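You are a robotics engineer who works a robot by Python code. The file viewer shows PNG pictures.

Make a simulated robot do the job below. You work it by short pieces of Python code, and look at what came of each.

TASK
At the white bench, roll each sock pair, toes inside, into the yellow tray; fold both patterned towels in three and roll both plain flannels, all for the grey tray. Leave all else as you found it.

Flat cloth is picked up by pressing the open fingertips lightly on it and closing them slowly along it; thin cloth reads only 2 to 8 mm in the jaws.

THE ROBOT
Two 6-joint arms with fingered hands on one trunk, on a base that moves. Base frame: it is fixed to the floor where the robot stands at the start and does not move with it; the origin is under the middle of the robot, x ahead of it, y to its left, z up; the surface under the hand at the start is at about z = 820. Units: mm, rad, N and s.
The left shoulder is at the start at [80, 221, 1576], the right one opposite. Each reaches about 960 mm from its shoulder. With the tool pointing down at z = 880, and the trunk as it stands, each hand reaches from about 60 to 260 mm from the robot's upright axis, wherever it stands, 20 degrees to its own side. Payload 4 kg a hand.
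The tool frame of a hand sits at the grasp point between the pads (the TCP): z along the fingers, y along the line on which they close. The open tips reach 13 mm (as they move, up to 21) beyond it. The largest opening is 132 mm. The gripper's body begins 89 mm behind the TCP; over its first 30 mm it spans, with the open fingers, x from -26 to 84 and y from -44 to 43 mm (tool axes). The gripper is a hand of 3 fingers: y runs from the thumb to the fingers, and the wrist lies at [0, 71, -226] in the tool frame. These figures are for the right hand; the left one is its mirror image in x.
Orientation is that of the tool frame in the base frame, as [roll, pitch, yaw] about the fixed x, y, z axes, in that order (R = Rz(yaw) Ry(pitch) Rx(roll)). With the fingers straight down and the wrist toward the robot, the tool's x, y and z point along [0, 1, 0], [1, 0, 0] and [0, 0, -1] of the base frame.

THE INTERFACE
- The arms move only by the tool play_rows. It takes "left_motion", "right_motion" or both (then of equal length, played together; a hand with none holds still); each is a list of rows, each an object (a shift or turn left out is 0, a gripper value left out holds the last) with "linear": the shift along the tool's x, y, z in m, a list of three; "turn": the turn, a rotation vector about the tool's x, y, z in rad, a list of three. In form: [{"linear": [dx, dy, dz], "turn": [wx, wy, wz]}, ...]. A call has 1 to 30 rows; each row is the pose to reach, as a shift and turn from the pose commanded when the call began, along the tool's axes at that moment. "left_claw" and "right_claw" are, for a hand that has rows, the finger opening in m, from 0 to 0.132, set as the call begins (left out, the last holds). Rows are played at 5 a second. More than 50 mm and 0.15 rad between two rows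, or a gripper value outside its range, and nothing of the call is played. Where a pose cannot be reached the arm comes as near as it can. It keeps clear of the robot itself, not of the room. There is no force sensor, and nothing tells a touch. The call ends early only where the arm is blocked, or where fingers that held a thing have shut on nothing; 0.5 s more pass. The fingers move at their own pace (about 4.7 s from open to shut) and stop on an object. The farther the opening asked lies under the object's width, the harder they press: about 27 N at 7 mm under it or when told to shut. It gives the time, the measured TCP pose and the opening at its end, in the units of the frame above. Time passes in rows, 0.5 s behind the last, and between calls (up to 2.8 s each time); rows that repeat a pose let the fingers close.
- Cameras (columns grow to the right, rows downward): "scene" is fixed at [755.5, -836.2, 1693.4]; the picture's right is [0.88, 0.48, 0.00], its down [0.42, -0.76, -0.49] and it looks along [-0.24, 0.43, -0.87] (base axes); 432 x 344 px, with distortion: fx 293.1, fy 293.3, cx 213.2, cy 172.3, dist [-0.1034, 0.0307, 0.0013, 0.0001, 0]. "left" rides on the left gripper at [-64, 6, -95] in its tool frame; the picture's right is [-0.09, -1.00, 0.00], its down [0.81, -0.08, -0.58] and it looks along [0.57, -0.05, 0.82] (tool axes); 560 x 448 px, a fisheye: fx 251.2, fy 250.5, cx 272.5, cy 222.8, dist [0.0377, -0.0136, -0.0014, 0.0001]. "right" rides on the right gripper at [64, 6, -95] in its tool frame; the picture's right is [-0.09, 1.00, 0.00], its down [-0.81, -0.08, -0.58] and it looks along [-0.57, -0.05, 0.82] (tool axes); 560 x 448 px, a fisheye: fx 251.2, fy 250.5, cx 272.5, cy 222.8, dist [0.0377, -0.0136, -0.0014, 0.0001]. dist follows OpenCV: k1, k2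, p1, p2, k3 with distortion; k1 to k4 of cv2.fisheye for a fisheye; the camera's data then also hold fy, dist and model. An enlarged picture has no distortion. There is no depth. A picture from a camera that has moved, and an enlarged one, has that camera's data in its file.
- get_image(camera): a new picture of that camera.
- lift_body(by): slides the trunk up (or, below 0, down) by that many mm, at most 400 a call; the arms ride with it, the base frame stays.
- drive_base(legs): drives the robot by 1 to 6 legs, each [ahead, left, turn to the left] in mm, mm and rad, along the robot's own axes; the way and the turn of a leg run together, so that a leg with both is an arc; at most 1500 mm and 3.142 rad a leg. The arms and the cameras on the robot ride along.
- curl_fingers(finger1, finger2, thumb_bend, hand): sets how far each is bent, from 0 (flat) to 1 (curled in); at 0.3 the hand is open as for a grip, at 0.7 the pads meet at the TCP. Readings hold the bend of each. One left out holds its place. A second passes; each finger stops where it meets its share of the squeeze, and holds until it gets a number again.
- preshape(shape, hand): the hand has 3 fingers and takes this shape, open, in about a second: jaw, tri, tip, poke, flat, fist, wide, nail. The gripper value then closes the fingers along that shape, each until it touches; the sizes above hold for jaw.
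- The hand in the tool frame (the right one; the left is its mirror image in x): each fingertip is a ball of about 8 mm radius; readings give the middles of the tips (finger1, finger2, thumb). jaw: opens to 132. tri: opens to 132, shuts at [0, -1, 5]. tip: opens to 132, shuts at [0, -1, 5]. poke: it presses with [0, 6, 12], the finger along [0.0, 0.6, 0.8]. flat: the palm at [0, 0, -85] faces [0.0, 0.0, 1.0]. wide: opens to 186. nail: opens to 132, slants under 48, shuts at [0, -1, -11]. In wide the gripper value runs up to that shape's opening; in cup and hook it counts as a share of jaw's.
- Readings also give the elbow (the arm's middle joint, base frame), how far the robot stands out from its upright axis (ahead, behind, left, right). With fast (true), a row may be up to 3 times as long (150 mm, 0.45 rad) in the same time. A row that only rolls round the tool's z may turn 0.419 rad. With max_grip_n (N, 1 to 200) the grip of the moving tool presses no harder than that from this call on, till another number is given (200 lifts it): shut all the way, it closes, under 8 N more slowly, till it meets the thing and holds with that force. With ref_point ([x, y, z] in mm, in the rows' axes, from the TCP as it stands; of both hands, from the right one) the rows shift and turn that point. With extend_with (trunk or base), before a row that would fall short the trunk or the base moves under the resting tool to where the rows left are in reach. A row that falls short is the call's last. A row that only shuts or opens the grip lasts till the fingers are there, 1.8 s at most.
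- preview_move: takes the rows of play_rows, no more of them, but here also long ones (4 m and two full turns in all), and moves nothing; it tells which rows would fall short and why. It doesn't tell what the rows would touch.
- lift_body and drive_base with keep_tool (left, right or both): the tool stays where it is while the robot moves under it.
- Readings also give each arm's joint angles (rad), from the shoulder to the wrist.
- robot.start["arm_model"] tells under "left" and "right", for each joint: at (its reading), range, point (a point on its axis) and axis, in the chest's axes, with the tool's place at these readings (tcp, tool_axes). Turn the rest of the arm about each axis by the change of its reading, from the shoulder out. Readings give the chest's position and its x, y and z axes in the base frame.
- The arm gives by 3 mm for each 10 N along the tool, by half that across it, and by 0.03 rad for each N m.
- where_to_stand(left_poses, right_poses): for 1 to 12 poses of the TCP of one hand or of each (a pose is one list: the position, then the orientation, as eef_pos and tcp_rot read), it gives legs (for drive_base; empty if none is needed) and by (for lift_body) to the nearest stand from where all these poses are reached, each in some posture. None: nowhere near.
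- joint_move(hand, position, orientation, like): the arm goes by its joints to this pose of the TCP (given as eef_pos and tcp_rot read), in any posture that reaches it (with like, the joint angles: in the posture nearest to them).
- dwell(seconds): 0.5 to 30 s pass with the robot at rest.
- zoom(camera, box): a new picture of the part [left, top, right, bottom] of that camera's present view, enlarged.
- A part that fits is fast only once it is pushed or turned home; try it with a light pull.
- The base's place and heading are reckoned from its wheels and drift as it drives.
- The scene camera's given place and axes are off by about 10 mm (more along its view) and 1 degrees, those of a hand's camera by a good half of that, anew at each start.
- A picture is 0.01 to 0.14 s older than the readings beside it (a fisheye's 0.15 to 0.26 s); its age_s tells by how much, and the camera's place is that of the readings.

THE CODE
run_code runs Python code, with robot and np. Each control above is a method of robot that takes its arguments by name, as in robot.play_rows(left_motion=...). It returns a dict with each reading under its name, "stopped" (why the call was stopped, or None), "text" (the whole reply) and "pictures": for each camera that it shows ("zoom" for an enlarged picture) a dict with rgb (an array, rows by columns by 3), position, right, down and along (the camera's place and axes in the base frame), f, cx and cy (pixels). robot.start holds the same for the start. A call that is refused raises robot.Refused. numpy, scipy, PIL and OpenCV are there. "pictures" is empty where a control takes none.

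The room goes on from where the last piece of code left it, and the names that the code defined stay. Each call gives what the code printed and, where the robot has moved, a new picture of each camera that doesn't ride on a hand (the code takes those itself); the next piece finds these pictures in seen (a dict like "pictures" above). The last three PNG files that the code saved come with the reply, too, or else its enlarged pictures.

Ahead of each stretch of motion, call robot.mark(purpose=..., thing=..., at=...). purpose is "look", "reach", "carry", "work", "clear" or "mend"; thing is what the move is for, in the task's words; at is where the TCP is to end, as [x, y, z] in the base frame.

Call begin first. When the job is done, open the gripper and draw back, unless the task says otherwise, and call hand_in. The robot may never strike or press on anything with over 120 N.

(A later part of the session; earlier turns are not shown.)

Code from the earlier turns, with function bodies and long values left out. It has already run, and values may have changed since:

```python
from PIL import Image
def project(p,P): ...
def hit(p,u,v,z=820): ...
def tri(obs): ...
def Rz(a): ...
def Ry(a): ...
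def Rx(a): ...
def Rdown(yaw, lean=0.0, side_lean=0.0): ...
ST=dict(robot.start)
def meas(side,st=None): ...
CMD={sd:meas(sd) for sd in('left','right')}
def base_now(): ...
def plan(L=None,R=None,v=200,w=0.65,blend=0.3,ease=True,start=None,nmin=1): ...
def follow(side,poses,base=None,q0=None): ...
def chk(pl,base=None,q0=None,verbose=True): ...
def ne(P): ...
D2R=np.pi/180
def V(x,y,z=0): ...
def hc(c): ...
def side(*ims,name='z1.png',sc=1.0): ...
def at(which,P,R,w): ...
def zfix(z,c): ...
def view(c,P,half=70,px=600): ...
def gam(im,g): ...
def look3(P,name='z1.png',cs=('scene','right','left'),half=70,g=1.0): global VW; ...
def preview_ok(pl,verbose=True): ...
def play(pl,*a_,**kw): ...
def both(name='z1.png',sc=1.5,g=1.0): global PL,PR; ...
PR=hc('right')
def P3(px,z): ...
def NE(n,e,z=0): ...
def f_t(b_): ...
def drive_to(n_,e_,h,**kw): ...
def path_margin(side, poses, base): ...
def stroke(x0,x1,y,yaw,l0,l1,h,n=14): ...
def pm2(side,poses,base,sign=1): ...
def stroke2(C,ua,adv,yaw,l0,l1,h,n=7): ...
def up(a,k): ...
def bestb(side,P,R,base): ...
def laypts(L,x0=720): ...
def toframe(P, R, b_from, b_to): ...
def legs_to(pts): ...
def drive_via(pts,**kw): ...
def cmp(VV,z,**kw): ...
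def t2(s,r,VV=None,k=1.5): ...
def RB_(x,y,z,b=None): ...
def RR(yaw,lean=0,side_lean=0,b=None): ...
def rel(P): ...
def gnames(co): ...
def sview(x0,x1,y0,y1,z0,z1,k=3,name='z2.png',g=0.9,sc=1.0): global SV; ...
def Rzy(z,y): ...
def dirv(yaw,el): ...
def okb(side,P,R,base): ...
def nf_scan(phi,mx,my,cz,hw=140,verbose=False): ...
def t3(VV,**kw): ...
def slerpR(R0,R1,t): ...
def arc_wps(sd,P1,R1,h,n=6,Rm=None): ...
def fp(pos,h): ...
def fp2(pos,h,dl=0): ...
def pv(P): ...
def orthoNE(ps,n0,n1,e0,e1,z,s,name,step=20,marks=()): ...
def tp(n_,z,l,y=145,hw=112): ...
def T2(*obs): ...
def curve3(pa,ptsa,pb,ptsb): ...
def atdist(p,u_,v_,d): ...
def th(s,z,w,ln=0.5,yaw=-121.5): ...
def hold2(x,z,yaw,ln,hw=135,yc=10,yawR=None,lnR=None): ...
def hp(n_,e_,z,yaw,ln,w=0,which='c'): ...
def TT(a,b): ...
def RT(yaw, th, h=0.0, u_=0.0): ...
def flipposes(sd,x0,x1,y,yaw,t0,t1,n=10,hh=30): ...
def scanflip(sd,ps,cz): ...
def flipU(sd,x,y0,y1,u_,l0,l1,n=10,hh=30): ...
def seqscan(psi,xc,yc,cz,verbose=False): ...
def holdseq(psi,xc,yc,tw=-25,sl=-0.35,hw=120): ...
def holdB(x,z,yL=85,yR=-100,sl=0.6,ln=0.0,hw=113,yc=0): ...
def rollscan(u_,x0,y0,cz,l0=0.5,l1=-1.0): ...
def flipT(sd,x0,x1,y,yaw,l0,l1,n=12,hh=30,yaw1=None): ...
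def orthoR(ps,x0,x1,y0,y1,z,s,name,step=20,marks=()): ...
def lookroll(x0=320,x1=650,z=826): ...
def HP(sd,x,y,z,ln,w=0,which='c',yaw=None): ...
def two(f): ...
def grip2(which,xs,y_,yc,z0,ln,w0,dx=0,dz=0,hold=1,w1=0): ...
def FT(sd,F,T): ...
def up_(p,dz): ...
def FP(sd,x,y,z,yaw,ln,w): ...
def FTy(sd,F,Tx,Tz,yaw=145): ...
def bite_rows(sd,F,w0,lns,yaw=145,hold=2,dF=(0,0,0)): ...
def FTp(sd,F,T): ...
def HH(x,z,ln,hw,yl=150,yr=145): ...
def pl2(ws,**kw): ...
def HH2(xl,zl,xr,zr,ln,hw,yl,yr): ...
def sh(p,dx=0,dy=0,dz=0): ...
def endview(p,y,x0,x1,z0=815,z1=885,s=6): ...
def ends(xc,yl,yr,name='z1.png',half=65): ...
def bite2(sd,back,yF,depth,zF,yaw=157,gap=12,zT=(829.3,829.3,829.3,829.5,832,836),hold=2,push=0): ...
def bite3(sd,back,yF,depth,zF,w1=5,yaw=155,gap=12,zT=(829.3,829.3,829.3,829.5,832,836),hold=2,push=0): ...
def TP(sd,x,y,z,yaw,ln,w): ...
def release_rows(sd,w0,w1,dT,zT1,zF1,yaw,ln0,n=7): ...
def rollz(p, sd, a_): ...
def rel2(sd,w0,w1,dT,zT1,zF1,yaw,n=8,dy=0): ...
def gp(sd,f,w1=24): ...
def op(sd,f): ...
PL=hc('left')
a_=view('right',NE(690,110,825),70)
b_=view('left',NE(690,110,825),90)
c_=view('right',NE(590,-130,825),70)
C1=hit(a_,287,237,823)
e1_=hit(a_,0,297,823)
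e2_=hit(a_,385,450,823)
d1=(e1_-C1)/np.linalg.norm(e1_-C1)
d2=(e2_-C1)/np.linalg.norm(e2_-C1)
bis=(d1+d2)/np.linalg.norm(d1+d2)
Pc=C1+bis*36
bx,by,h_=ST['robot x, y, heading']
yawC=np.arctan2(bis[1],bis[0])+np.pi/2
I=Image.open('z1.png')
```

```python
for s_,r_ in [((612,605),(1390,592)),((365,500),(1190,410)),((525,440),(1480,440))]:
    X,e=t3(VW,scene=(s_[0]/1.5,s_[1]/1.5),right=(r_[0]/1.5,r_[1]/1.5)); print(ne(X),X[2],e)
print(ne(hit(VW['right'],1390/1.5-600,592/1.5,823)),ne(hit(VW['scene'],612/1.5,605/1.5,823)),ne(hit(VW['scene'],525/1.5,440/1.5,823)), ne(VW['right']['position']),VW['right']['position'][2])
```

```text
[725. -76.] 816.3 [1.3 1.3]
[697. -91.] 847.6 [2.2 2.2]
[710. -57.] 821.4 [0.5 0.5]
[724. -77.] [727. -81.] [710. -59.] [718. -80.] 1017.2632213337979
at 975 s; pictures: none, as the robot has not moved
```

```python
robot.mark(purpose='work',thing='blue flannel',at=[float(v) for v in RB_(520,110,1150)])
def cp(x,y,z,yaw,fw=0.,sdl=0.,w=0):
    # tool pointing down at this yaw, then tilted so that tool z points forward (fw) and to the left (sdl)
    h_=ST['robot x, y, heading'][2]
    R_=Rz(h_)@Rx(sdl)@Ry(-fw)@Rdown(yaw*D2R)
    return at('c',RB_(x,y,z),R_,w)
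print(rel(cp(0,0,0,0,.5,.3)[1][:,2])-rel(V(0,0,0)))
L=[cp(470,110,980,85,.15),cp(510,110,1080,55,.4),cp(520,110,1160,25,.6)]
R=[cp(590,-90,945,-85,0.05,0.05),cp(545,-140,955,-115,.15,.2),cp(505,-150,950,-140,.25,.35)]
pl=plan(L=L,R=R,v=150,w=.7); chk(pl); print(preview_ok(pl))
```

```text
[ 0.47942554  0.25934338 -0.83838664]
left rows 15 min margin -0.37 at 14 [-0.22  0.23  2.2   0.41 -2.38  0.88] end [-0.22  0.23  2.2   0.41 -2.38  0.88] max dq 0.11 elbow zmin 1130
right rows 15 min margin 0.32 at 0 [-0.24  0.62  0.86  0.67 -1.69  1.28] end [ 0.15 -0.16  1.85  0.94 -1.03  2.16] max dq 0.13 elbow zmin 1130
left hand would fall short: row 10, 11, 12, 13, 14, 15 (row 10: joint 5 at its end (1 is at the shoulder); short by 23.0 mm and 0.14 rad; no clear posture reaches the last pose from here; it does with the base -212.0 mm ahead and 212.0 to the left; it does with the tool turned by [0.105, -0.489, 0.122] rad about the base axes; with extend_with the robot looks for a place from which the rows are in reach)
left fingertips at the last pose, as now bent (base frame): [[575.0, -77.0, 1164.0], [570.0, -54.0, 1159.0], [561.0, -69.0, 1157.0]]
right fingertips at the last pose, as now bent (base frame): [[503.0, -342.0, 938.0], [491.0, -322.0, 941.0], [538.0, -311.0, 961.0]]
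False
at 975 s; pictures: scene
```

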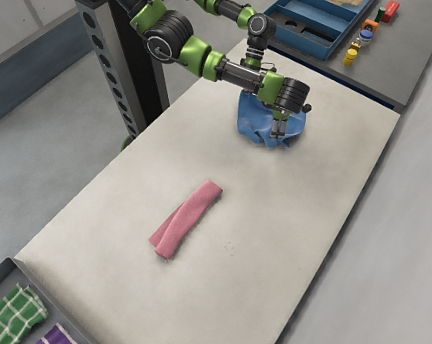

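```python
b=base_now()
for (x,z) in [(520,1160),(560,1160),(560,1120),(650,975),(760,865),(790,843)]:
  for yaw in (20,45,70):
    print(x,z,yaw,[ '%.2f'%bestb('left',*cp(x,110,z,yaw,fw),b) for fw in (.3,.5,.7,.9,1.1)])
```

```text
520 1160 20 ['-0.61', '-0.49', '-0.32', '-0.08', '0.18']
520 1160 45 ['-0.38', '-0.26', '-0.09', '0.14', '0.17']
520 1160 70 ['-0.13', '0.01', '0.20', '0.18', '0.17']
560 1160 20 ['-0.57', '-0.45', '-0.28', '-0.06', '0.21']
560 1160 45 ['-0.35', '-0.23', '-0.07', '0.15', '0.27']
560 1160 70 ['-0.10', '0.03', '0.21', '0.28', '0.27']
560 1120 20 ['-0.48', '-0.35', '-0.17', '0.06', '0.34']
560 1120 45 ['-0.27', '-0.14', '0.04', '0.27', '0.34']
560 1120 70 ['-0.02', '0.13', '0.31', '0.35', '0.35']
650 975 20 ['-0.00', '0.12', '0.30', '0.52', '0.78']
650 975 45 ['0.15', '0.28', '0.46', '0.68', '0.94']
650 975 70 ['0.36', '0.51', '0.69', '0.90', '0.97']
760 865 20 ['-1.00', '-1.00', '-1.00', '0.37', '0.46']
760 865 45 ['-1.00', '-1.00', '0.08', '0.40', '0.43']
760 865 70 ['-1.00', '-1.00', '0.28', '0.40', '-1.00']
790 843 20 ['-1.00', '-1.00', '-1.00', '-1.00', '-1.00']
790 843 45 ['-1.00', '-1.00', '-1.00', '-1.00', '-1.00']
790 843 70 ['-1.00', '-1.00', '-1.00', '-1.00', '-1.00']
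at 975 s; pictures: none, as the robot has not moved
```

```python
L=[cp(475,110,975,88,.3),cp(520,110,1075,65,.68),cp(540,110,1160,45,1.0)]
R=[cp(590,-90,945,-85,0.05,0.05),cp(545,-140,955,-115,.15,.2),cp(505,-150,950,-140,.25,.35)]
pl=plan(L=L,R=R,v=150,w=.7); chk(pl); play(pl,rc=50)
C=np.array([RB_(x_,y_,820) for x_ in (400,720) for y_ in (-100,260)])
sview(C[:,0].min(),C[:,0].max(),C[:,1].min(),C[:,1].max(),820,1180,k=4,name='z1.png',g=0.8,sc=1.2)
both('z2.png',1.4)
```

```text
left rows 14 min margin 0.23 at 13 [-0.21 -0.05  2.34  0.37 -1.73  0.92] end [-0.21 -0.05  2.34  0.37 -1.73  0.92] max dq 0.10 elbow zmin 1130
right rows 14 min margin 0.32 at 0 [-0.24  0.62  0.86  0.67 -1.69  1.28] end [ 0.15 -0.16  1.85  0.94 -1.03  2.16] max dq 0.14 elbow zmin 1130
  left [ 585.6  -68.6 1162.6] err [ 0.1 -0.6 -0.1] 0.002 w 0.0 q [-0.2  -0.06  2.35  0.38 -1.73  0.91] |  right [ 515.7 -323.6  954.5] err [ 0.2 -1.5 -0.1] 0.002 w 50.2 q [ 0.14 -0.16  1.85  0.94 -1.02  2.16] | t 979.2
(783, 762, 3)
at 981 s; pictures: scene, z1.png, z2.png
```

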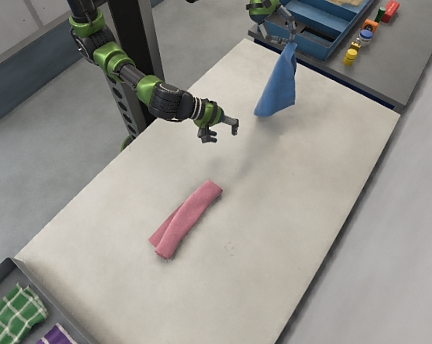

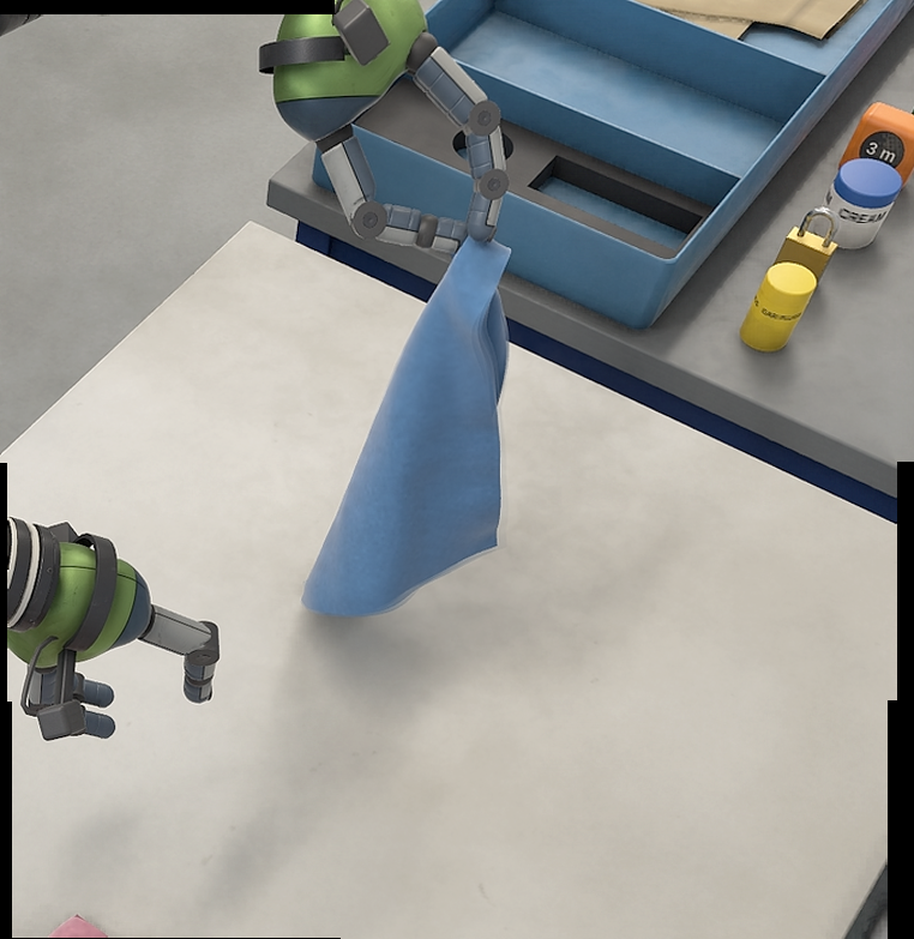

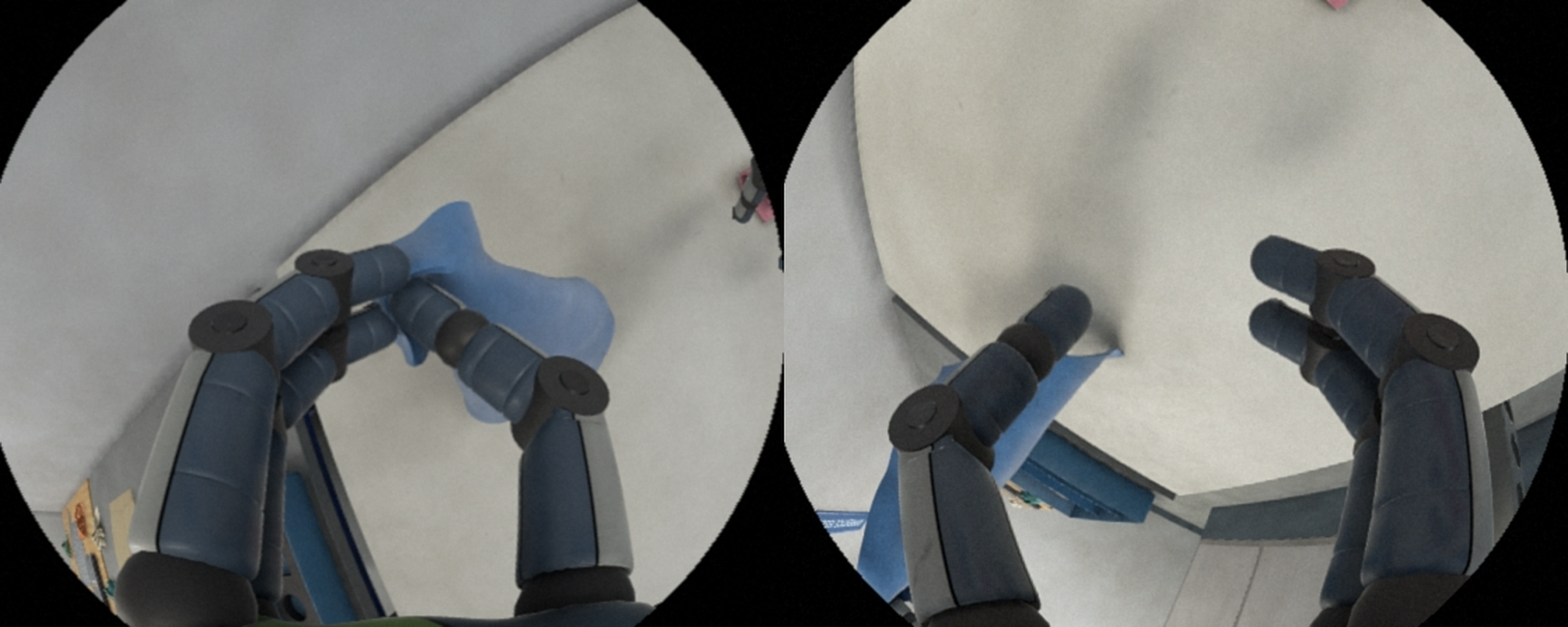

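```python
look3(RB_(570,100,930),'z1.png',half=150,g=0.8)
Image.fromarray(up(gam(VW['scene']['rgb'],0.7),1.7)).save('z2.png')
```

```text
at 985 s; pictures: z1.png, z2.png
```

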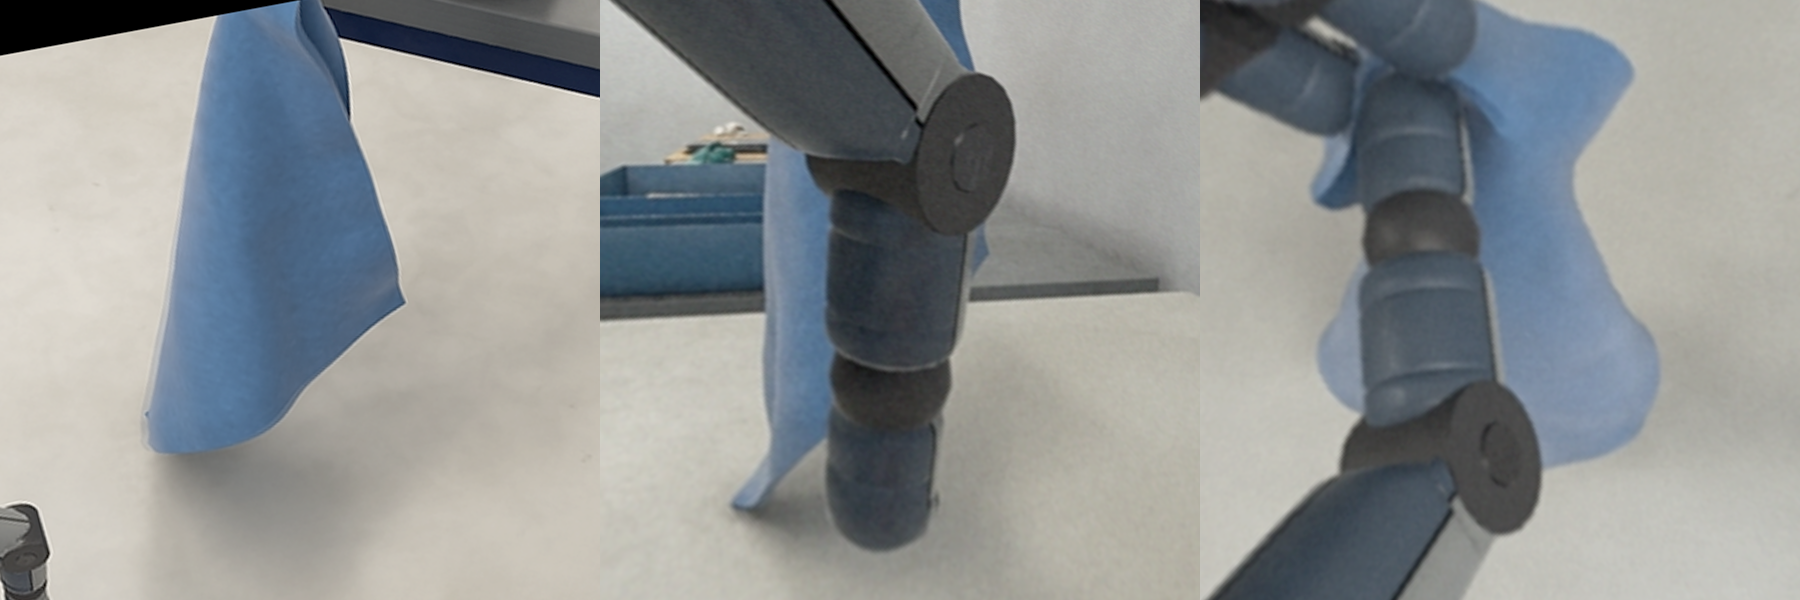

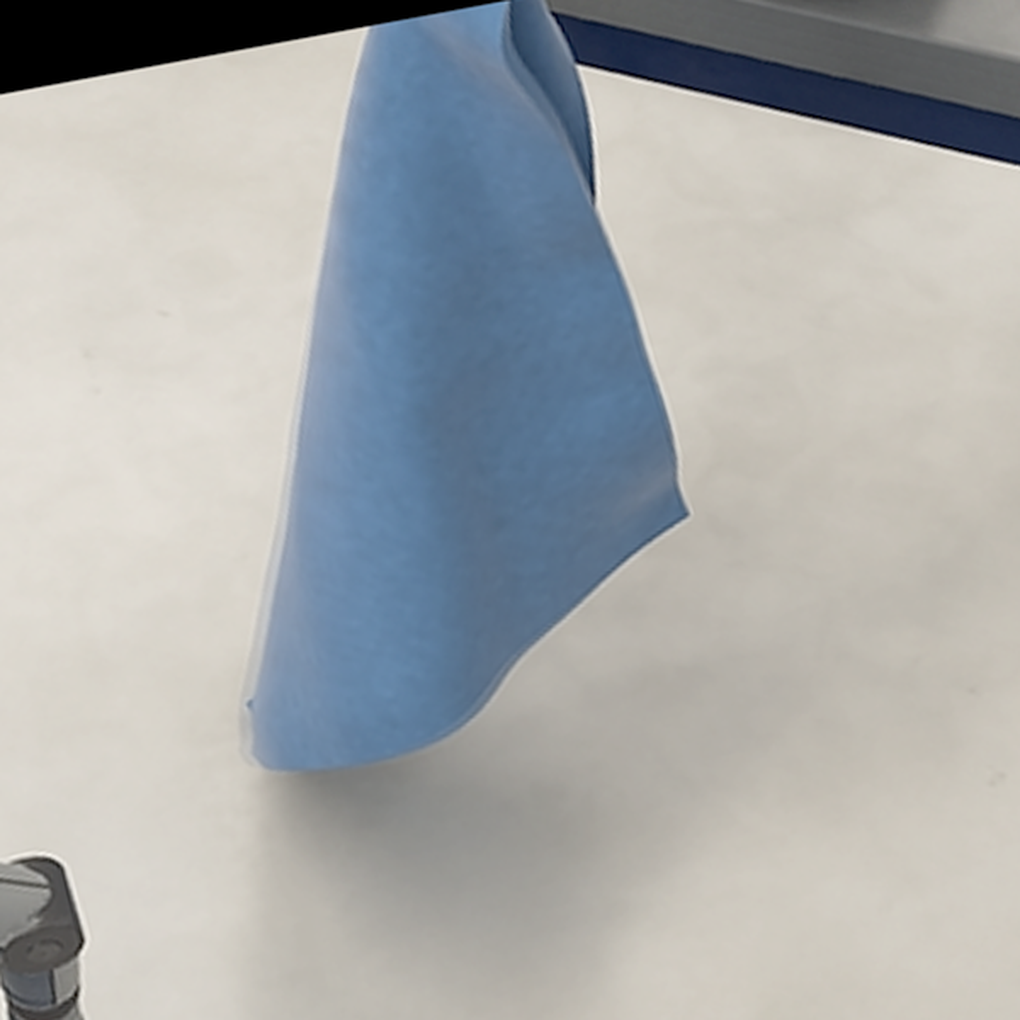

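```python
X,e=t3(VW,scene=(405,303),right=(975,273)); print(rel(X).round(0),e,np.linalg.norm(X-RB_(540,110,1160)))
for z in (900,920,940,960): print(z,rel(hit(VW['scene'],405,303,z)).round(0),np.linalg.norm(hit(VW['scene'],405,303,z)-RB_(540,110,1160)).round(0))
X2,e=t3(VW,scene=(147,413),right=(735,505)); print(rel(X2).round(0),e)
for z in (860,880,900): print(z,rel(hit(VW['scene'],305,388,z)).round(0))
for z in (980,1000,1020,1040): print(z,rel(hit(VW['scene'],378,195,z)).round(0))
for z in (860,900,950,1000): print('L',z,rel(hit(VW['left'],1632-1200,70,z)).round(0),rel(hit(VW['left'],1575-1200,170,z)).round(0),rel(hit(VW['left'],1660-1200,370,z)).round(0))
print(rel(VW['scene']['position']),rel(VW['left']['position']))
```

```text
[617. 115. 935.] [5.2 5.2] 237.77176955550027
900 [612. 144. 900.] 272.0
920 [618. 125. 920.] 253.0
940 [623. 106. 940.] 235.0
960 [628.  87. 960.] 220.0
[486.  87. 828.] [2.1 2.1]
860 [571. 105. 860.]
880 [577.  87. 880.]
900 [584.  70. 900.]
980 [599. 134. 980.]
1000 [ 605.  114. 1000.]
1020 [ 611.   93. 1020.]
1040 [ 618.   72. 1040.]
L 860 [769.  73. 860.] [686.  88. 860.] [578.   3. 860.]
L 900 [740.  73. 900.] [666.  86. 900.] [568.  10. 900.]
L 950 [704.  73. 950.] [640.  84. 950.] [557.  18. 950.]
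L 1000 [ 668.   72. 1000.] [ 614.   82. 1000.] [ 545.   27. 1000.]
[ 823.97133021 -607.97721796 1693.42155005] [ 483.99985749   70.86544111 1254.03739935]
at 985 s; pictures: none, as the robot has not moved
```

```python
def cpa(x,y,z,yaw,fw,az,w=0):
    h_=ST['robot x, y, heading'][2]
    return at('c',RB_(x,y,z),Rz(h_+az*D2R)@Ry(-fw)@Rdown(yaw*D2R),w)
for (x,y) in [(540,110),(480,110),(440,90)]:
  for az in (-75,-90,-105,-120):
    pl=plan(L=[cpa((540+x)/2,(110+y)/2,1175,45,1.0,az/2),cpa(x,y,1175,45,1.0,az)],v=150,w=.7); r_=chk(pl,verbose=False)['left']; print(x,y,az,round(r_[0],2),r_[1].round(2),round(r_[2],2))
print('right')
for az in (70,90,110):
  for fw in (0.7,1.0,1.25):
    for yaw in (-90,90):
      print(az,fw,yaw,'%.2f'%bestb('right',*cpa(480,35,950,yaw,fw,az),b),end=' | ')
  print()
```

```text
540 110 -75 -0.47 [ 0.13  0.38  1.82  0.83 -2.48 -0.3 ] 0.13
540 110 -90 -0.56 [ 0.11  0.48  1.65  0.7  -2.57 -0.62] 0.15
540 110 -105 -0.61 [ 0.07  0.58  1.48  0.49 -2.62 -1.  ] 0.18
540 110 -120 -0.62 [ 0.01  0.67  1.32  0.23 -2.62 -1.41] 0.21
480 110 -75 -0.53 [ 0.15  0.24  2.02  0.9  -2.54 -0.23] 0.13
480 110 -90 -0.63 [ 0.12  0.34  1.87  0.79 -2.64 -0.52] 0.14
480 110 -105 -0.7 [ 0.07  0.43  1.73  0.58 -2.71 -0.9 ] 0.17
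480 110 -120 -0.73 [ 0.01  0.51  1.59  0.28 -2.73 -1.34] 0.21
440 90 -75 -0.53 [ 0.11  0.14  2.16  0.95 -2.54 -0.14] 0.12
440 90 -90 -0.64 [ 0.08  0.25  2.02  0.87 -2.65 -0.41] 0.12
440 90 -105 -0.73 [ 0.04  0.34  1.88  0.69 -2.74 -0.76] 0.15
440 90 -120 -0.78 [-0.03  0.42  1.75  0.39 -2.78 -1.2 ] 0.2
right
70 0.7 -90 0.11 | 70 0.7 90 -1.00 | 70 1.0 -90 0.18 | 70 1.0 90 -1.00 | 70 1.25 -90 -1.00 | 70 1.25 90 -0.01 | 
90 0.7 -90 -0.12 | 90 0.7 90 -1.00 | 90 1.0 -90 -1.00 | 90 1.0 90 -1.00 | 90 1.25 -90 -1.00 | 90 1.25 90 0.11 | 
110 0.7 -90 -1.00 | 110 0.7 90 -0.10 | 110 1.0 -90 -1.00 | 110 1.0 90 0.07 | 110 1.25 -90 -1.00 | 110 1.25 90 0.22 |
at 985 s; pictures: none, as the robot has not moved
```

```python
sh_=V(-65,-65,0)
Lp=cp(540+sh_[0],110+sh_[1],1160,45,1.0)
o_=V(.82,.57,0); A_=V(.57,-.82,0)
Ct=V(619,115,932)+sh_; Pp=Ct-22*o_+V(0,0,16)
def rp(P,yaw=-55,ln=0.35,sl=0.25): return at('c',RB_(*P),RR(yaw,ln,sl),0)
print(rel(rp(Pp)[0]+rp(Pp)[1]@V(0,71,-226)))
Rw=[rp(V(575,-130,955),-105,.3,0),rp(V(630,-20,955),-65,.35,.05),rp(Pp+62*o_,-55,.35,.15)]
pl=plan(L=[cp(540-20,110-5,1160,45,1.0),cp(540-55,110-30,1160,45,1.0),Lp],R=Rw,v=120,w=.7); chk(pl); print(preview_ok(pl))
p2=plan(R=[rp(Pp)],start={'right':Rw[-1]},v=60); chk(p2,q0={'right':follow('right',pl['right'])[0][-1]})
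```

```text
[ 665.04999365  -47.26108428 1133.90350028]
left rows 17 min margin 0.11 at 11 [-0.39 -0.16  2.45  0.28 -1.69  1.04] end [-0.5  -0.15  2.44  0.21 -1.67  1.13] max dq 0.03 elbow zmin 1130
right rows 17 min margin -9.00 at 11 [-0.1   0.76  0.58  0.98 -1.71  1.27] end [-0.1   0.76  0.58  0.98 -1.71  1.27] max dq 0.28 elbow zmin 1130
right hand would fall short: row 12, 13, 14, 15, 16, 17 (row 12: the arm is stretched; short by 4.0 mm and 0.017 rad; the last pose is in reach with the trunk moved by -100.0 mm; with extend_with the robot looks for a place from which the rows are in reach)
left fingertips at the last pose, as now bent (base frame): [[519.0, -131.0, 1169.0], [514.0, -113.0, 1154.0], [509.0, -130.0, 1155.0]]
right fingertips at the last pose, as now bent (base frame): [[655.0, -135.0, 935.0], [634.0, -147.0, 938.0], [616.0, -85.0, 961.0]]
False
right rows 8 min margin -9.00 at 0 [-0.1   0.76  0.58  0.98 -1.71  1.27] end [-0.28  0.84  0.38  0.89 -1.84  1.25] max dq 0.24 elbow zmin 1286
at 985 s; pictures: scene
```

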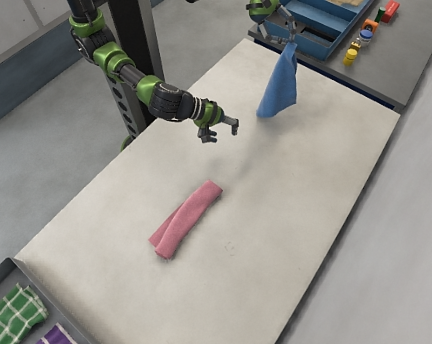

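```python
sh_=V(-45,-105,0)
Lp=cp(540+sh_[0],110+sh_[1],1160,45,1.0)
Ct=V(619,115,932)+sh_; Pp=Ct-22*o_+V(0,0,16); print(Pp)
Rw=[rp(V(585,-150,955),-105,.3,-.05),rp(V(640,-50,955),-75,.35,-.1),rp(Pp+65*o_,-65,.35,-.05)]
pl=plan(L=[cp(540-20,110-10,1160,45,1.0),cp(540-40,110-50,1160,45,1.0),Lp],R=Rw,v=110,w=.6); chk(pl); print(preview_ok(pl))
p2=plan(R=[rp(Pp,-62,.35,.1)],start={'right':Rw[-1]},v=60); chk(p2,q0={'right':follow('right',pl['right'])[0][-1]})
```

```text
[555.96  -2.54 948.  ]
left rows 17 min margin 0.17 at 10 [-0.39 -0.11  2.4   0.27 -1.69  1.05] end [-0.59 -0.05  2.34  0.16 -1.65  1.19] max dq 0.04 elbow zmin 1130
right rows 17 min margin 0.36 at 14 [-0.17  0.66  0.74  1.02 -1.64  1.27] end [-0.2   0.68  0.7   1.02 -1.64  1.26] max dq 0.13 elbow zmin 1130
True
right rows 8 min margin 0.15 at 7 [-0.17  0.6   0.85  0.98 -1.85  1.36] end [-0.17  0.6   0.85  0.98 -1.85  1.36] max dq 0.04 elbow zmin 1218
at 985 s; pictures: scene
```

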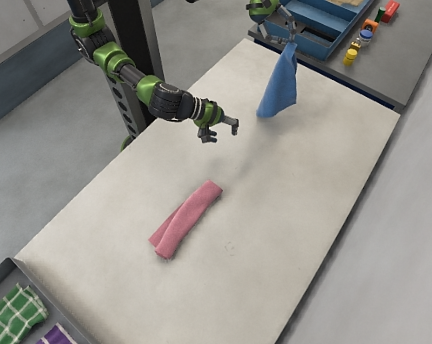

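```python
robot.mark(purpose='reach',thing='blue flannel',at=[float(v) for v in RB_(*Pp)])
play(pl,rc=56)
C=np.array([RB_(x_,y_,820) for x_ in (400,700) for y_ in (-120,120)])
sview(C[:,0].min(),C[:,0].max(),C[:,1].min(),C[:,1].max(),820,1180,k=4,name='z1.png',g=0.8,sc=1.2)
both('z2.png',1.4)
```

```text
left [ 525.2 -165.7 1162.5] err [-0.4 -0.5 -0.2] 0.003 w 0.0 q [-0.59 -0.06  2.35  0.15 -1.65  1.2 ] |  right [ 647.9 -155.5  952.4] err [ 0.5 -0.4 -0.3] 0.003 w 55.7 q [-0.2   0.67  0.74  1.02 -1.65  1.27] | t 988.4
(727, 665, 3)
at 989 s; pictures: scene, z1.png, z2.png
```

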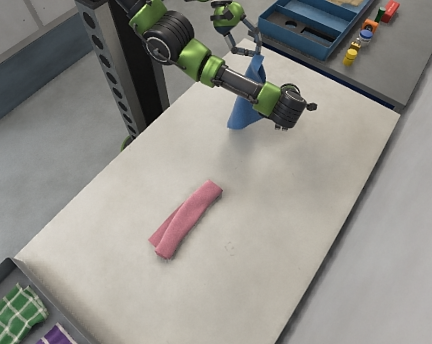

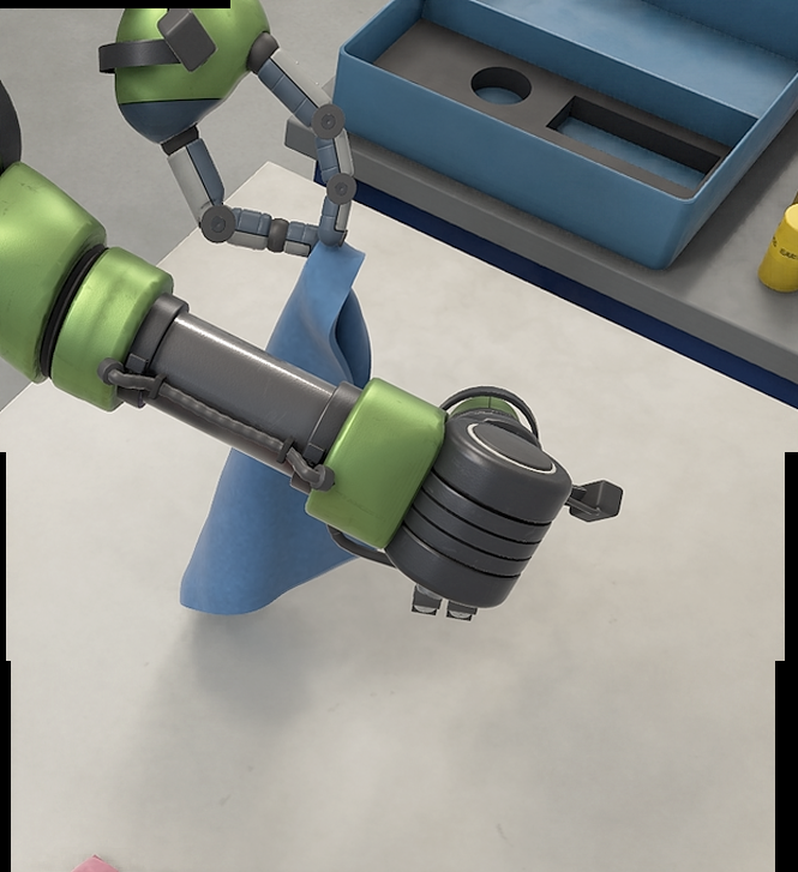

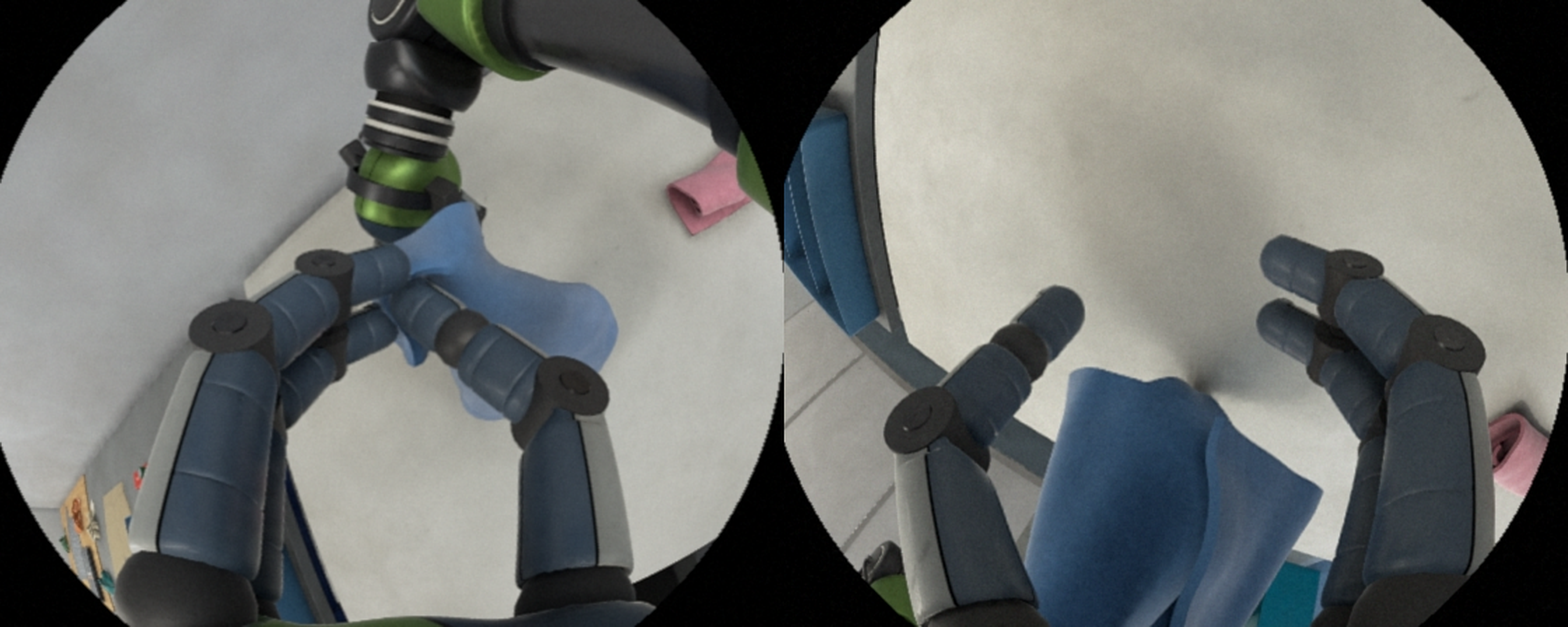

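```python
PR=hc('right')
print(project(PR,np.array([RB_(*Ct),RB_(*Pp)]))*1.4+[784,0])
for z in (915,925,935,945): print(z,rel(hit(PR,(1322-784)/1.4,488/1.4,z)).round(0))
zz=zfix(robot.zoom(camera='right',box=[200,230,420,448])['pictures']['zoom'],'right')
C=np.array([RB_(x_,y_,820) for x_ in (480,640) for y_ in (-60,60)])
sview(C[:,0].min(),C[:,0].max(),C[:,1].min(),C[:,1].max(),850,1000,k=6,name='z1.png',g=0.8,sc=1.2)
side(gam(zz['rgb'],.7),SV,name='z1.png',sc=1.3); print(zz['rgb'].shape)
```

```text
[[1209.74465536  371.23608865]
 [1209.37339333  434.8811115 ]]
915 [509. -96. 915.]
925 [523. -86. 925.]
935 [536. -76. 935.]
945 [550. -66. 945.]
(472, 447, 3)
(560, 560, 3)
at 989 s; pictures: z1.png
```

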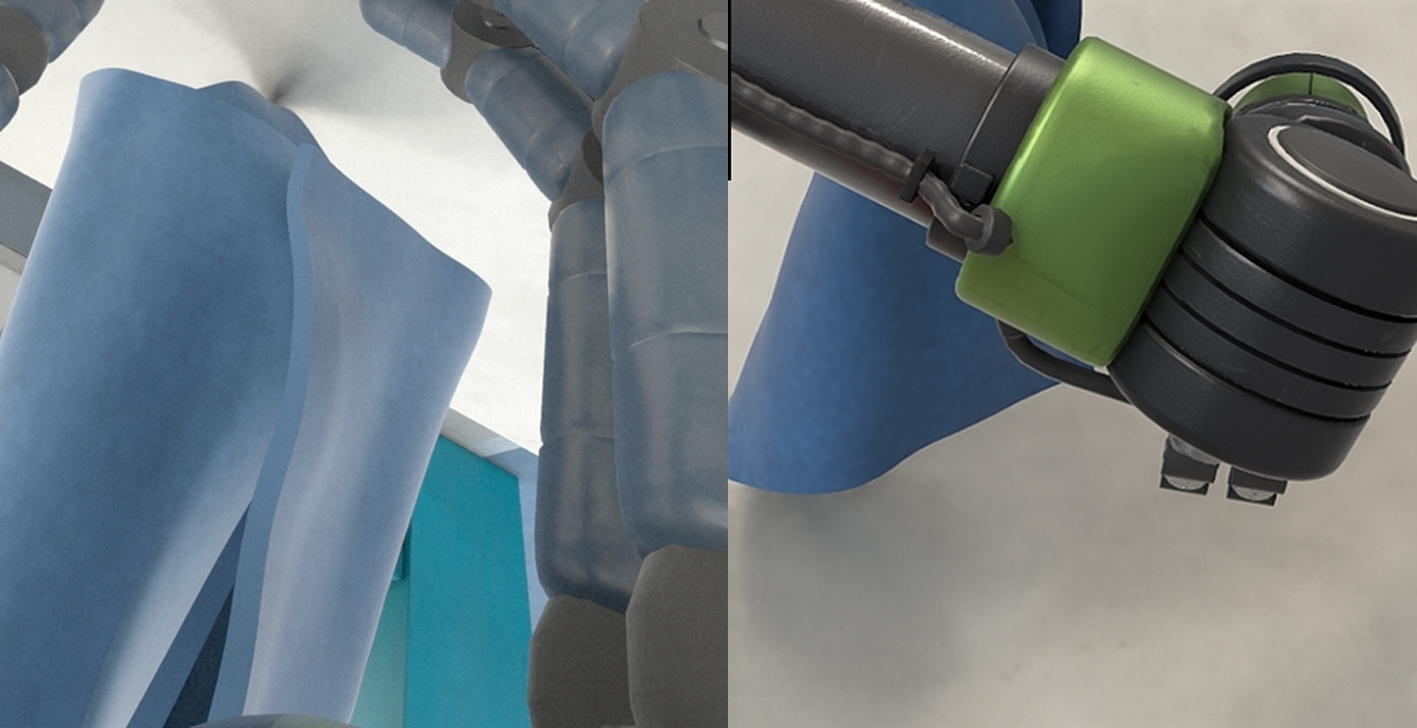

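```python
s=560/728
for z in (922,932,942): print(z,rel(hit(zz,305*s,145*s,z)).round(0))
for z in (950,965,980): print('edge',z,rel(hit(zz,302*s,300*s,z)).round(0),rel(hit(zz,262*s,520*s,z)).round(0))
print(rel(zz['position']))
zz2=zfix(robot.zoom(camera='right',box=[200,230,420,448])['pictures']['zoom'],'right'); side(gam(zz['rgb'],.7),gam(zz2['rgb'],.7),name='z1.png',sc=1.3)
```

```text
922 [538.  -9. 922.]
932 [550.  -6. 932.]
942 [561.  -3. 942.]
edge 950 [499. -32. 950.] [ 203. -135.  950.]
edge 965 [530. -22. 965.] [ 285. -107.  965.]
edge 980 [560. -12. 980.] [366. -80. 980.]
[ 675.29736365   26.10789737 1036.98407772]
at 989 s; pictures: z1.png
```

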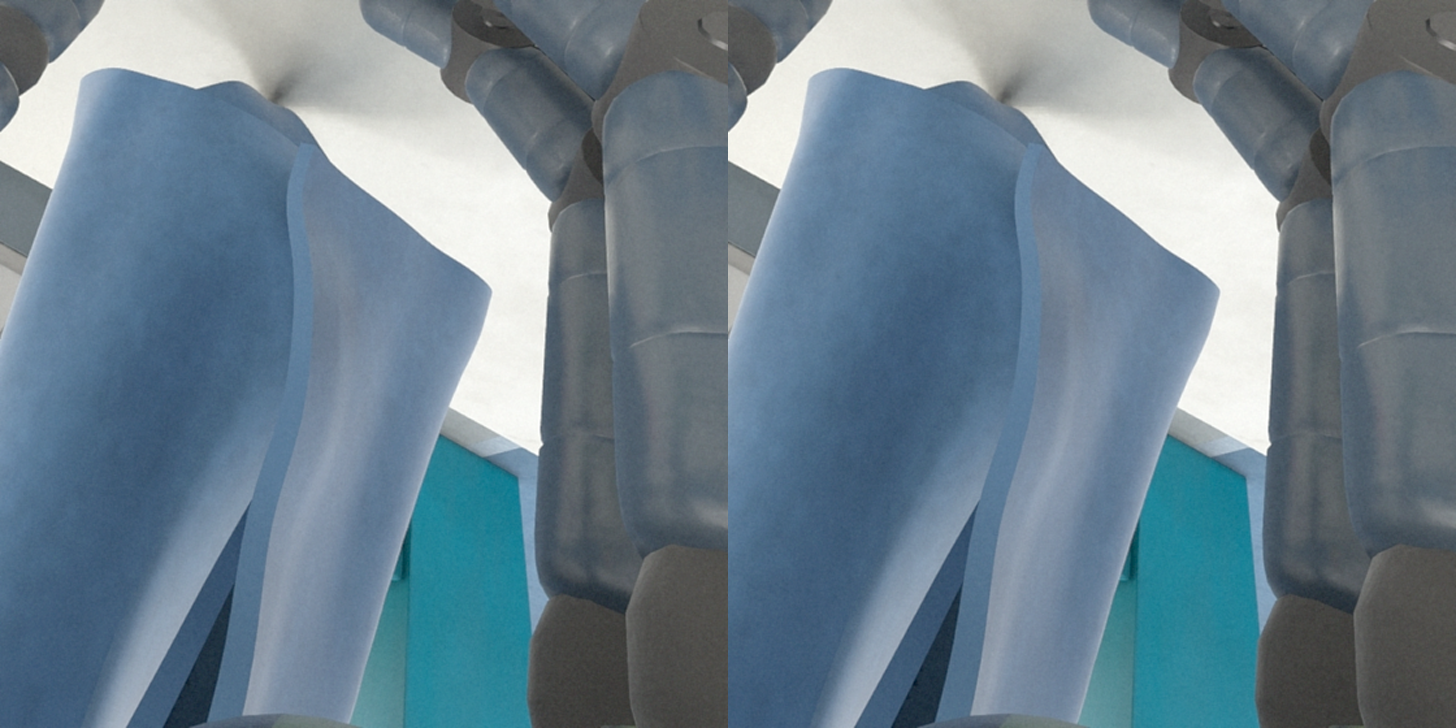

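```python
pl=plan(R=[rp(V(568,4,944),-66,.35,0.05)],v=70); chk(pl); play(pl)
PR=hc('right'); zz3=zfix(robot.zoom(camera='right',box=[170,150,430,410])['pictures']['zoom'],'right')
side(PR,gam(zz3['rgb'],.7),name='z1.png',sc=1.3)
```

```text
right rows 7 min margin 0.24 at 6 [-0.17  0.56  0.9   1.01 -1.77  1.38] end [-0.17  0.56  0.9   1.01 -1.77  1.38] max dq 0.05 elbow zmin 1210
  left [ 525.2 -165.8 1162.3] err [-0.4 -0.6 -0.4] 0.002 w 0.0 q [-0.59 -0.06  2.35  0.15 -1.65  1.2 ] |  right [ 602.8 -180.2  948.4] err [ 0.2 -1.1 -0.3] 0.007 w 55.7 q [-0.18  0.55  0.93  1.01 -1.77  1.39] | t 990.9
at 991 s; pictures: scene, z1.png
```

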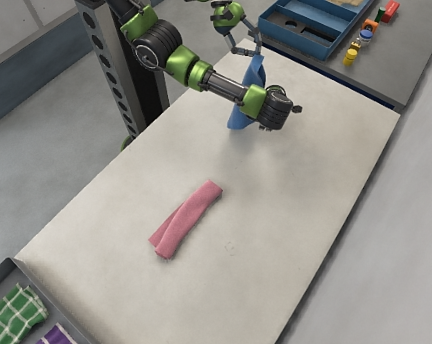

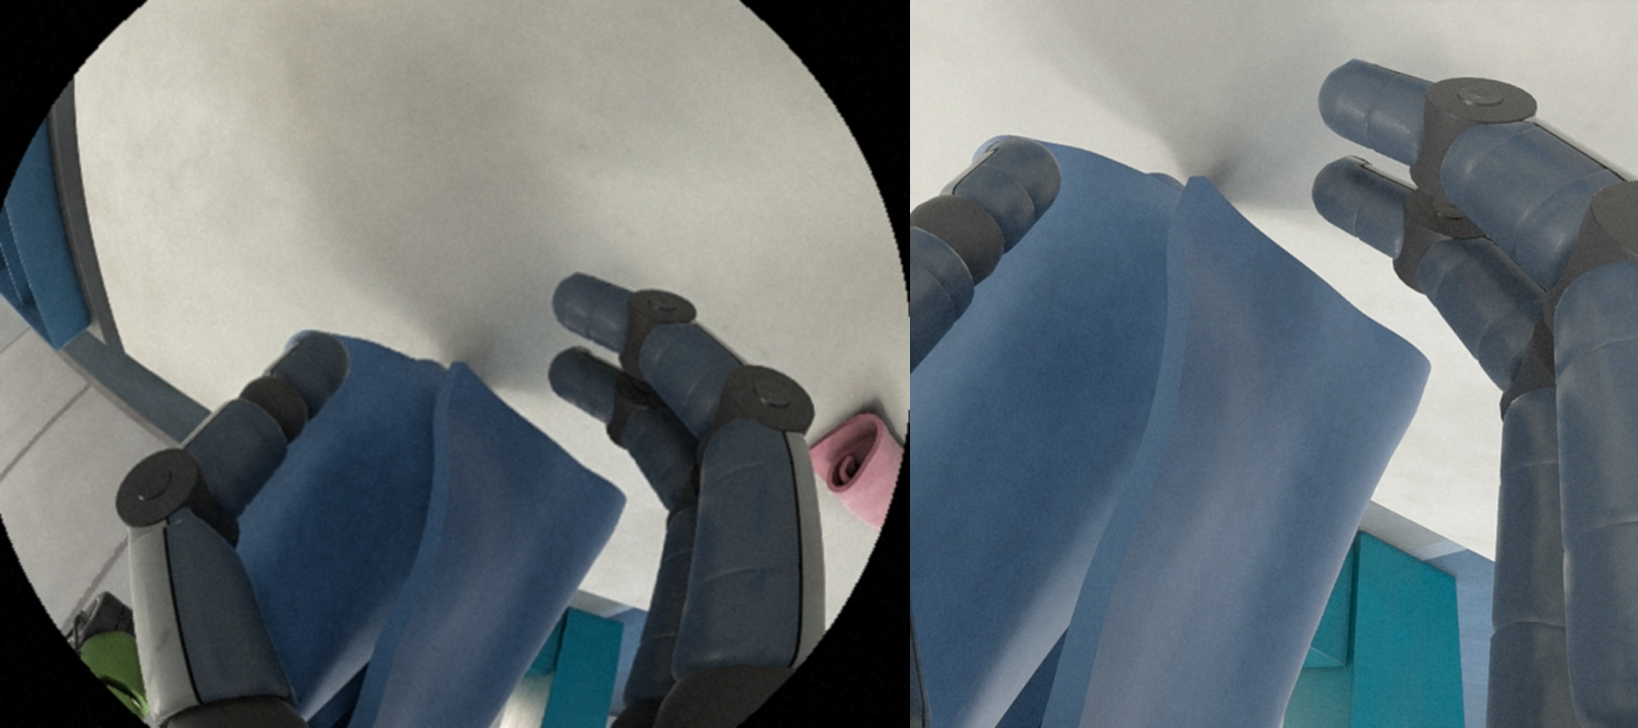

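```python
X,e=tri([(zz,305*s,145*s),(zz3,(1196-910)*s,178*s)]); print(rel(X).round(1),e)
P,R_=meas('right'); print(R_.T@(X-P))
X2,e=tri([(zz,490*s,290*s),(zz3,(1430-910)*s,368*s)]); print(rel(X2).round(1),e,R_.T@(X2-P))
```

```text
[569.7  -0.4 949.5] [np.float64(0.6445656870394537), np.float64(0.6445656870394667)]
[-0.52738409  1.37784101 -1.6616008 ]
[511.6 -94.5 919.4] [np.float64(0.1248775206686737), np.float64(0.12487752066874946)] [-91.30053004  70.40404816   9.72087541]
at 991 s; pictures: none, as the robot has not moved
```

```python
P,R_=CMD['right']; tgt=(P+R_@V(-27,8,-7),R_)
pl=plan(R=[tgt],v=50); pl['right']+= [pl['right'][-1]]*7; chk(pl); play(pl,rc=0)
PR=hc('right'); zz4=zfix(robot.zoom(camera='right',box=[170,90,430,350])['pictures']['zoom'],'right')
side(PR,gam(zz4['rgb'],.7),name='z1.png',sc=1.3)
```

```text
right rows 13 min margin 0.17 at 5 [-0.14  0.47  1.06  1.02 -1.83  1.43] end [-0.14  0.47  1.06  1.02 -1.83  1.43] max dq 0.05 elbow zmin 1191
  left [ 525.1 -165.9 1162.3] err [-0.5 -0.7 -0.4] 0.002 w 0.0 q [-0.59 -0.06  2.35  0.15 -1.65  1.2 ] |  right [ 580.  -197.1  953.6] err [ 0.3 -0.8 -0.2] 0.006 w 0.0 q [-0.14  0.46  1.08  1.02 -1.83  1.44] | t 994.0
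at 995 s; pictures: scene, z1.png
```

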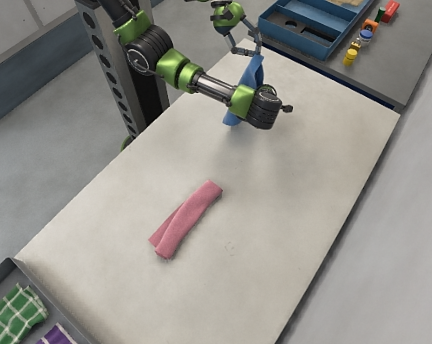

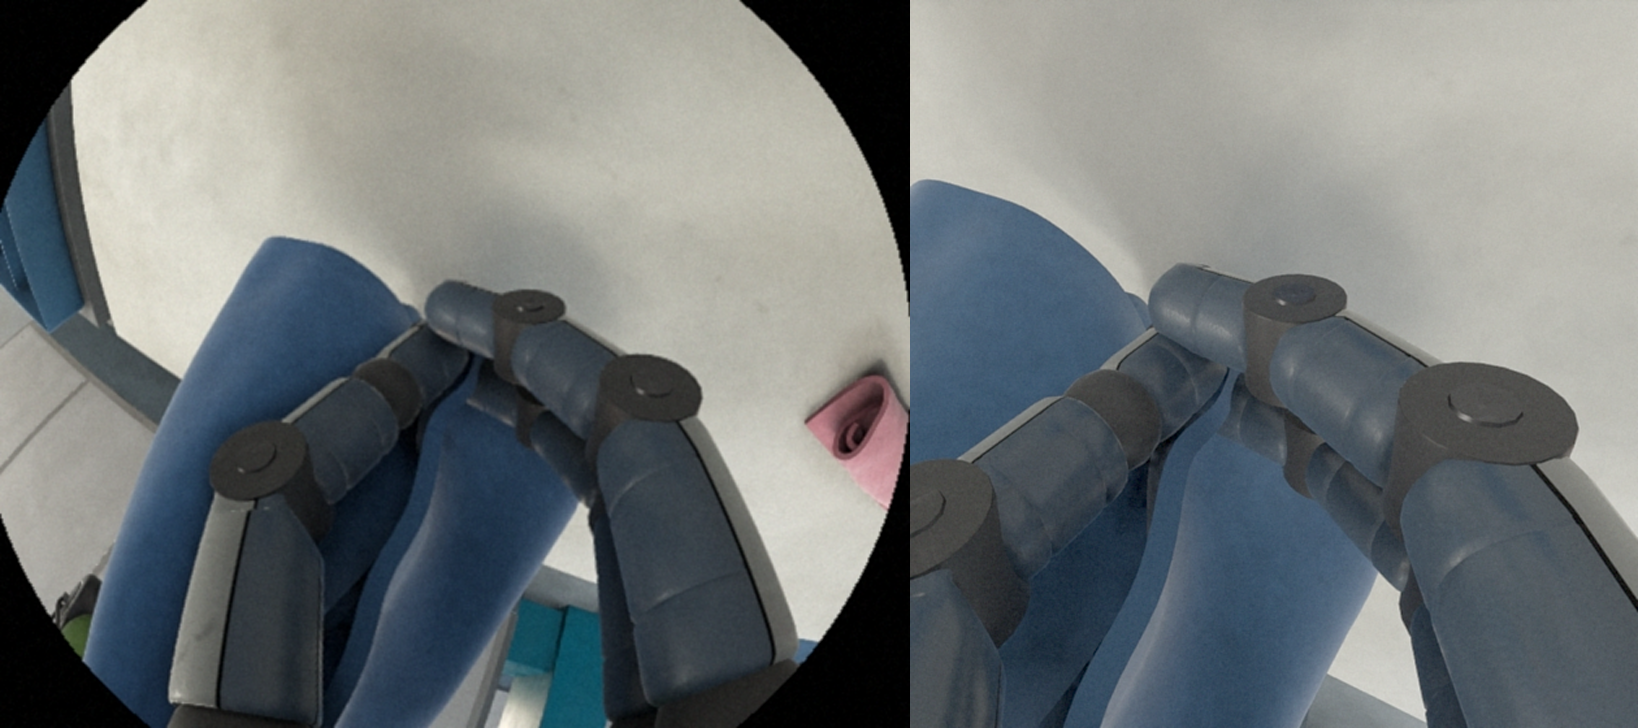

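```python
robot.mark(purpose='work',thing='blue flannel',at=[float(v) for v in RB_(530,0,1125)])
print(rel(CMD['right'][0]))
L=[cp(505,30,1150,45,1.0),cp(515,65,1140,45,1.0)]
R=[cp(565,-45,975,-80,.1,.3),cp(550,-95,1020,-100,.3,.2)]
pl=plan(L=L,R=R,v=100,w=.6); chk(pl); play(pl)
C=np.array([RB_(x_,y_,820) for x_ in (420,680) for y_ in (-140,160)])
sview(C[:,0].min(),C[:,0].max(),C[:,1].min(),C[:,1].max(),820,1180,k=4,name='z1.png',g=0.8,sc=1.2)
both('z2.png',1.4)
```

```text
[548.82935821 -17.76655196 953.78282727]
left rows 9 min margin 0.23 at 0 [-0.58 -0.05  2.34  0.16 -1.65  1.19] end [-0.38 -0.11  2.33  0.28 -1.62  1.02] max dq 0.04 elbow zmin 1130
right rows 9 min margin 0.18 at 0 [-0.13  0.46  1.1   1.02 -1.82  1.44] end [-0.03  0.06  1.87  0.86 -1.43  1.81] max dq 0.13 elbow zmin 1135
  left [ 554.1 -109.4 1142.5] err [-0.1 -0.6 -0.2] 0.002 w 0.0 q [-0.38 -0.12  2.34  0.28 -1.62  1.02] |  right [ 568.1 -274.9 1024.8] err [ 0.1 -1.3  0.1] 0.003 w 0.0 q [-0.04  0.06  1.87  0.86 -1.43  1.82] | t 997.0
(757, 654, 3)
at 999 s; pictures: scene, z1.png, z2.png
```

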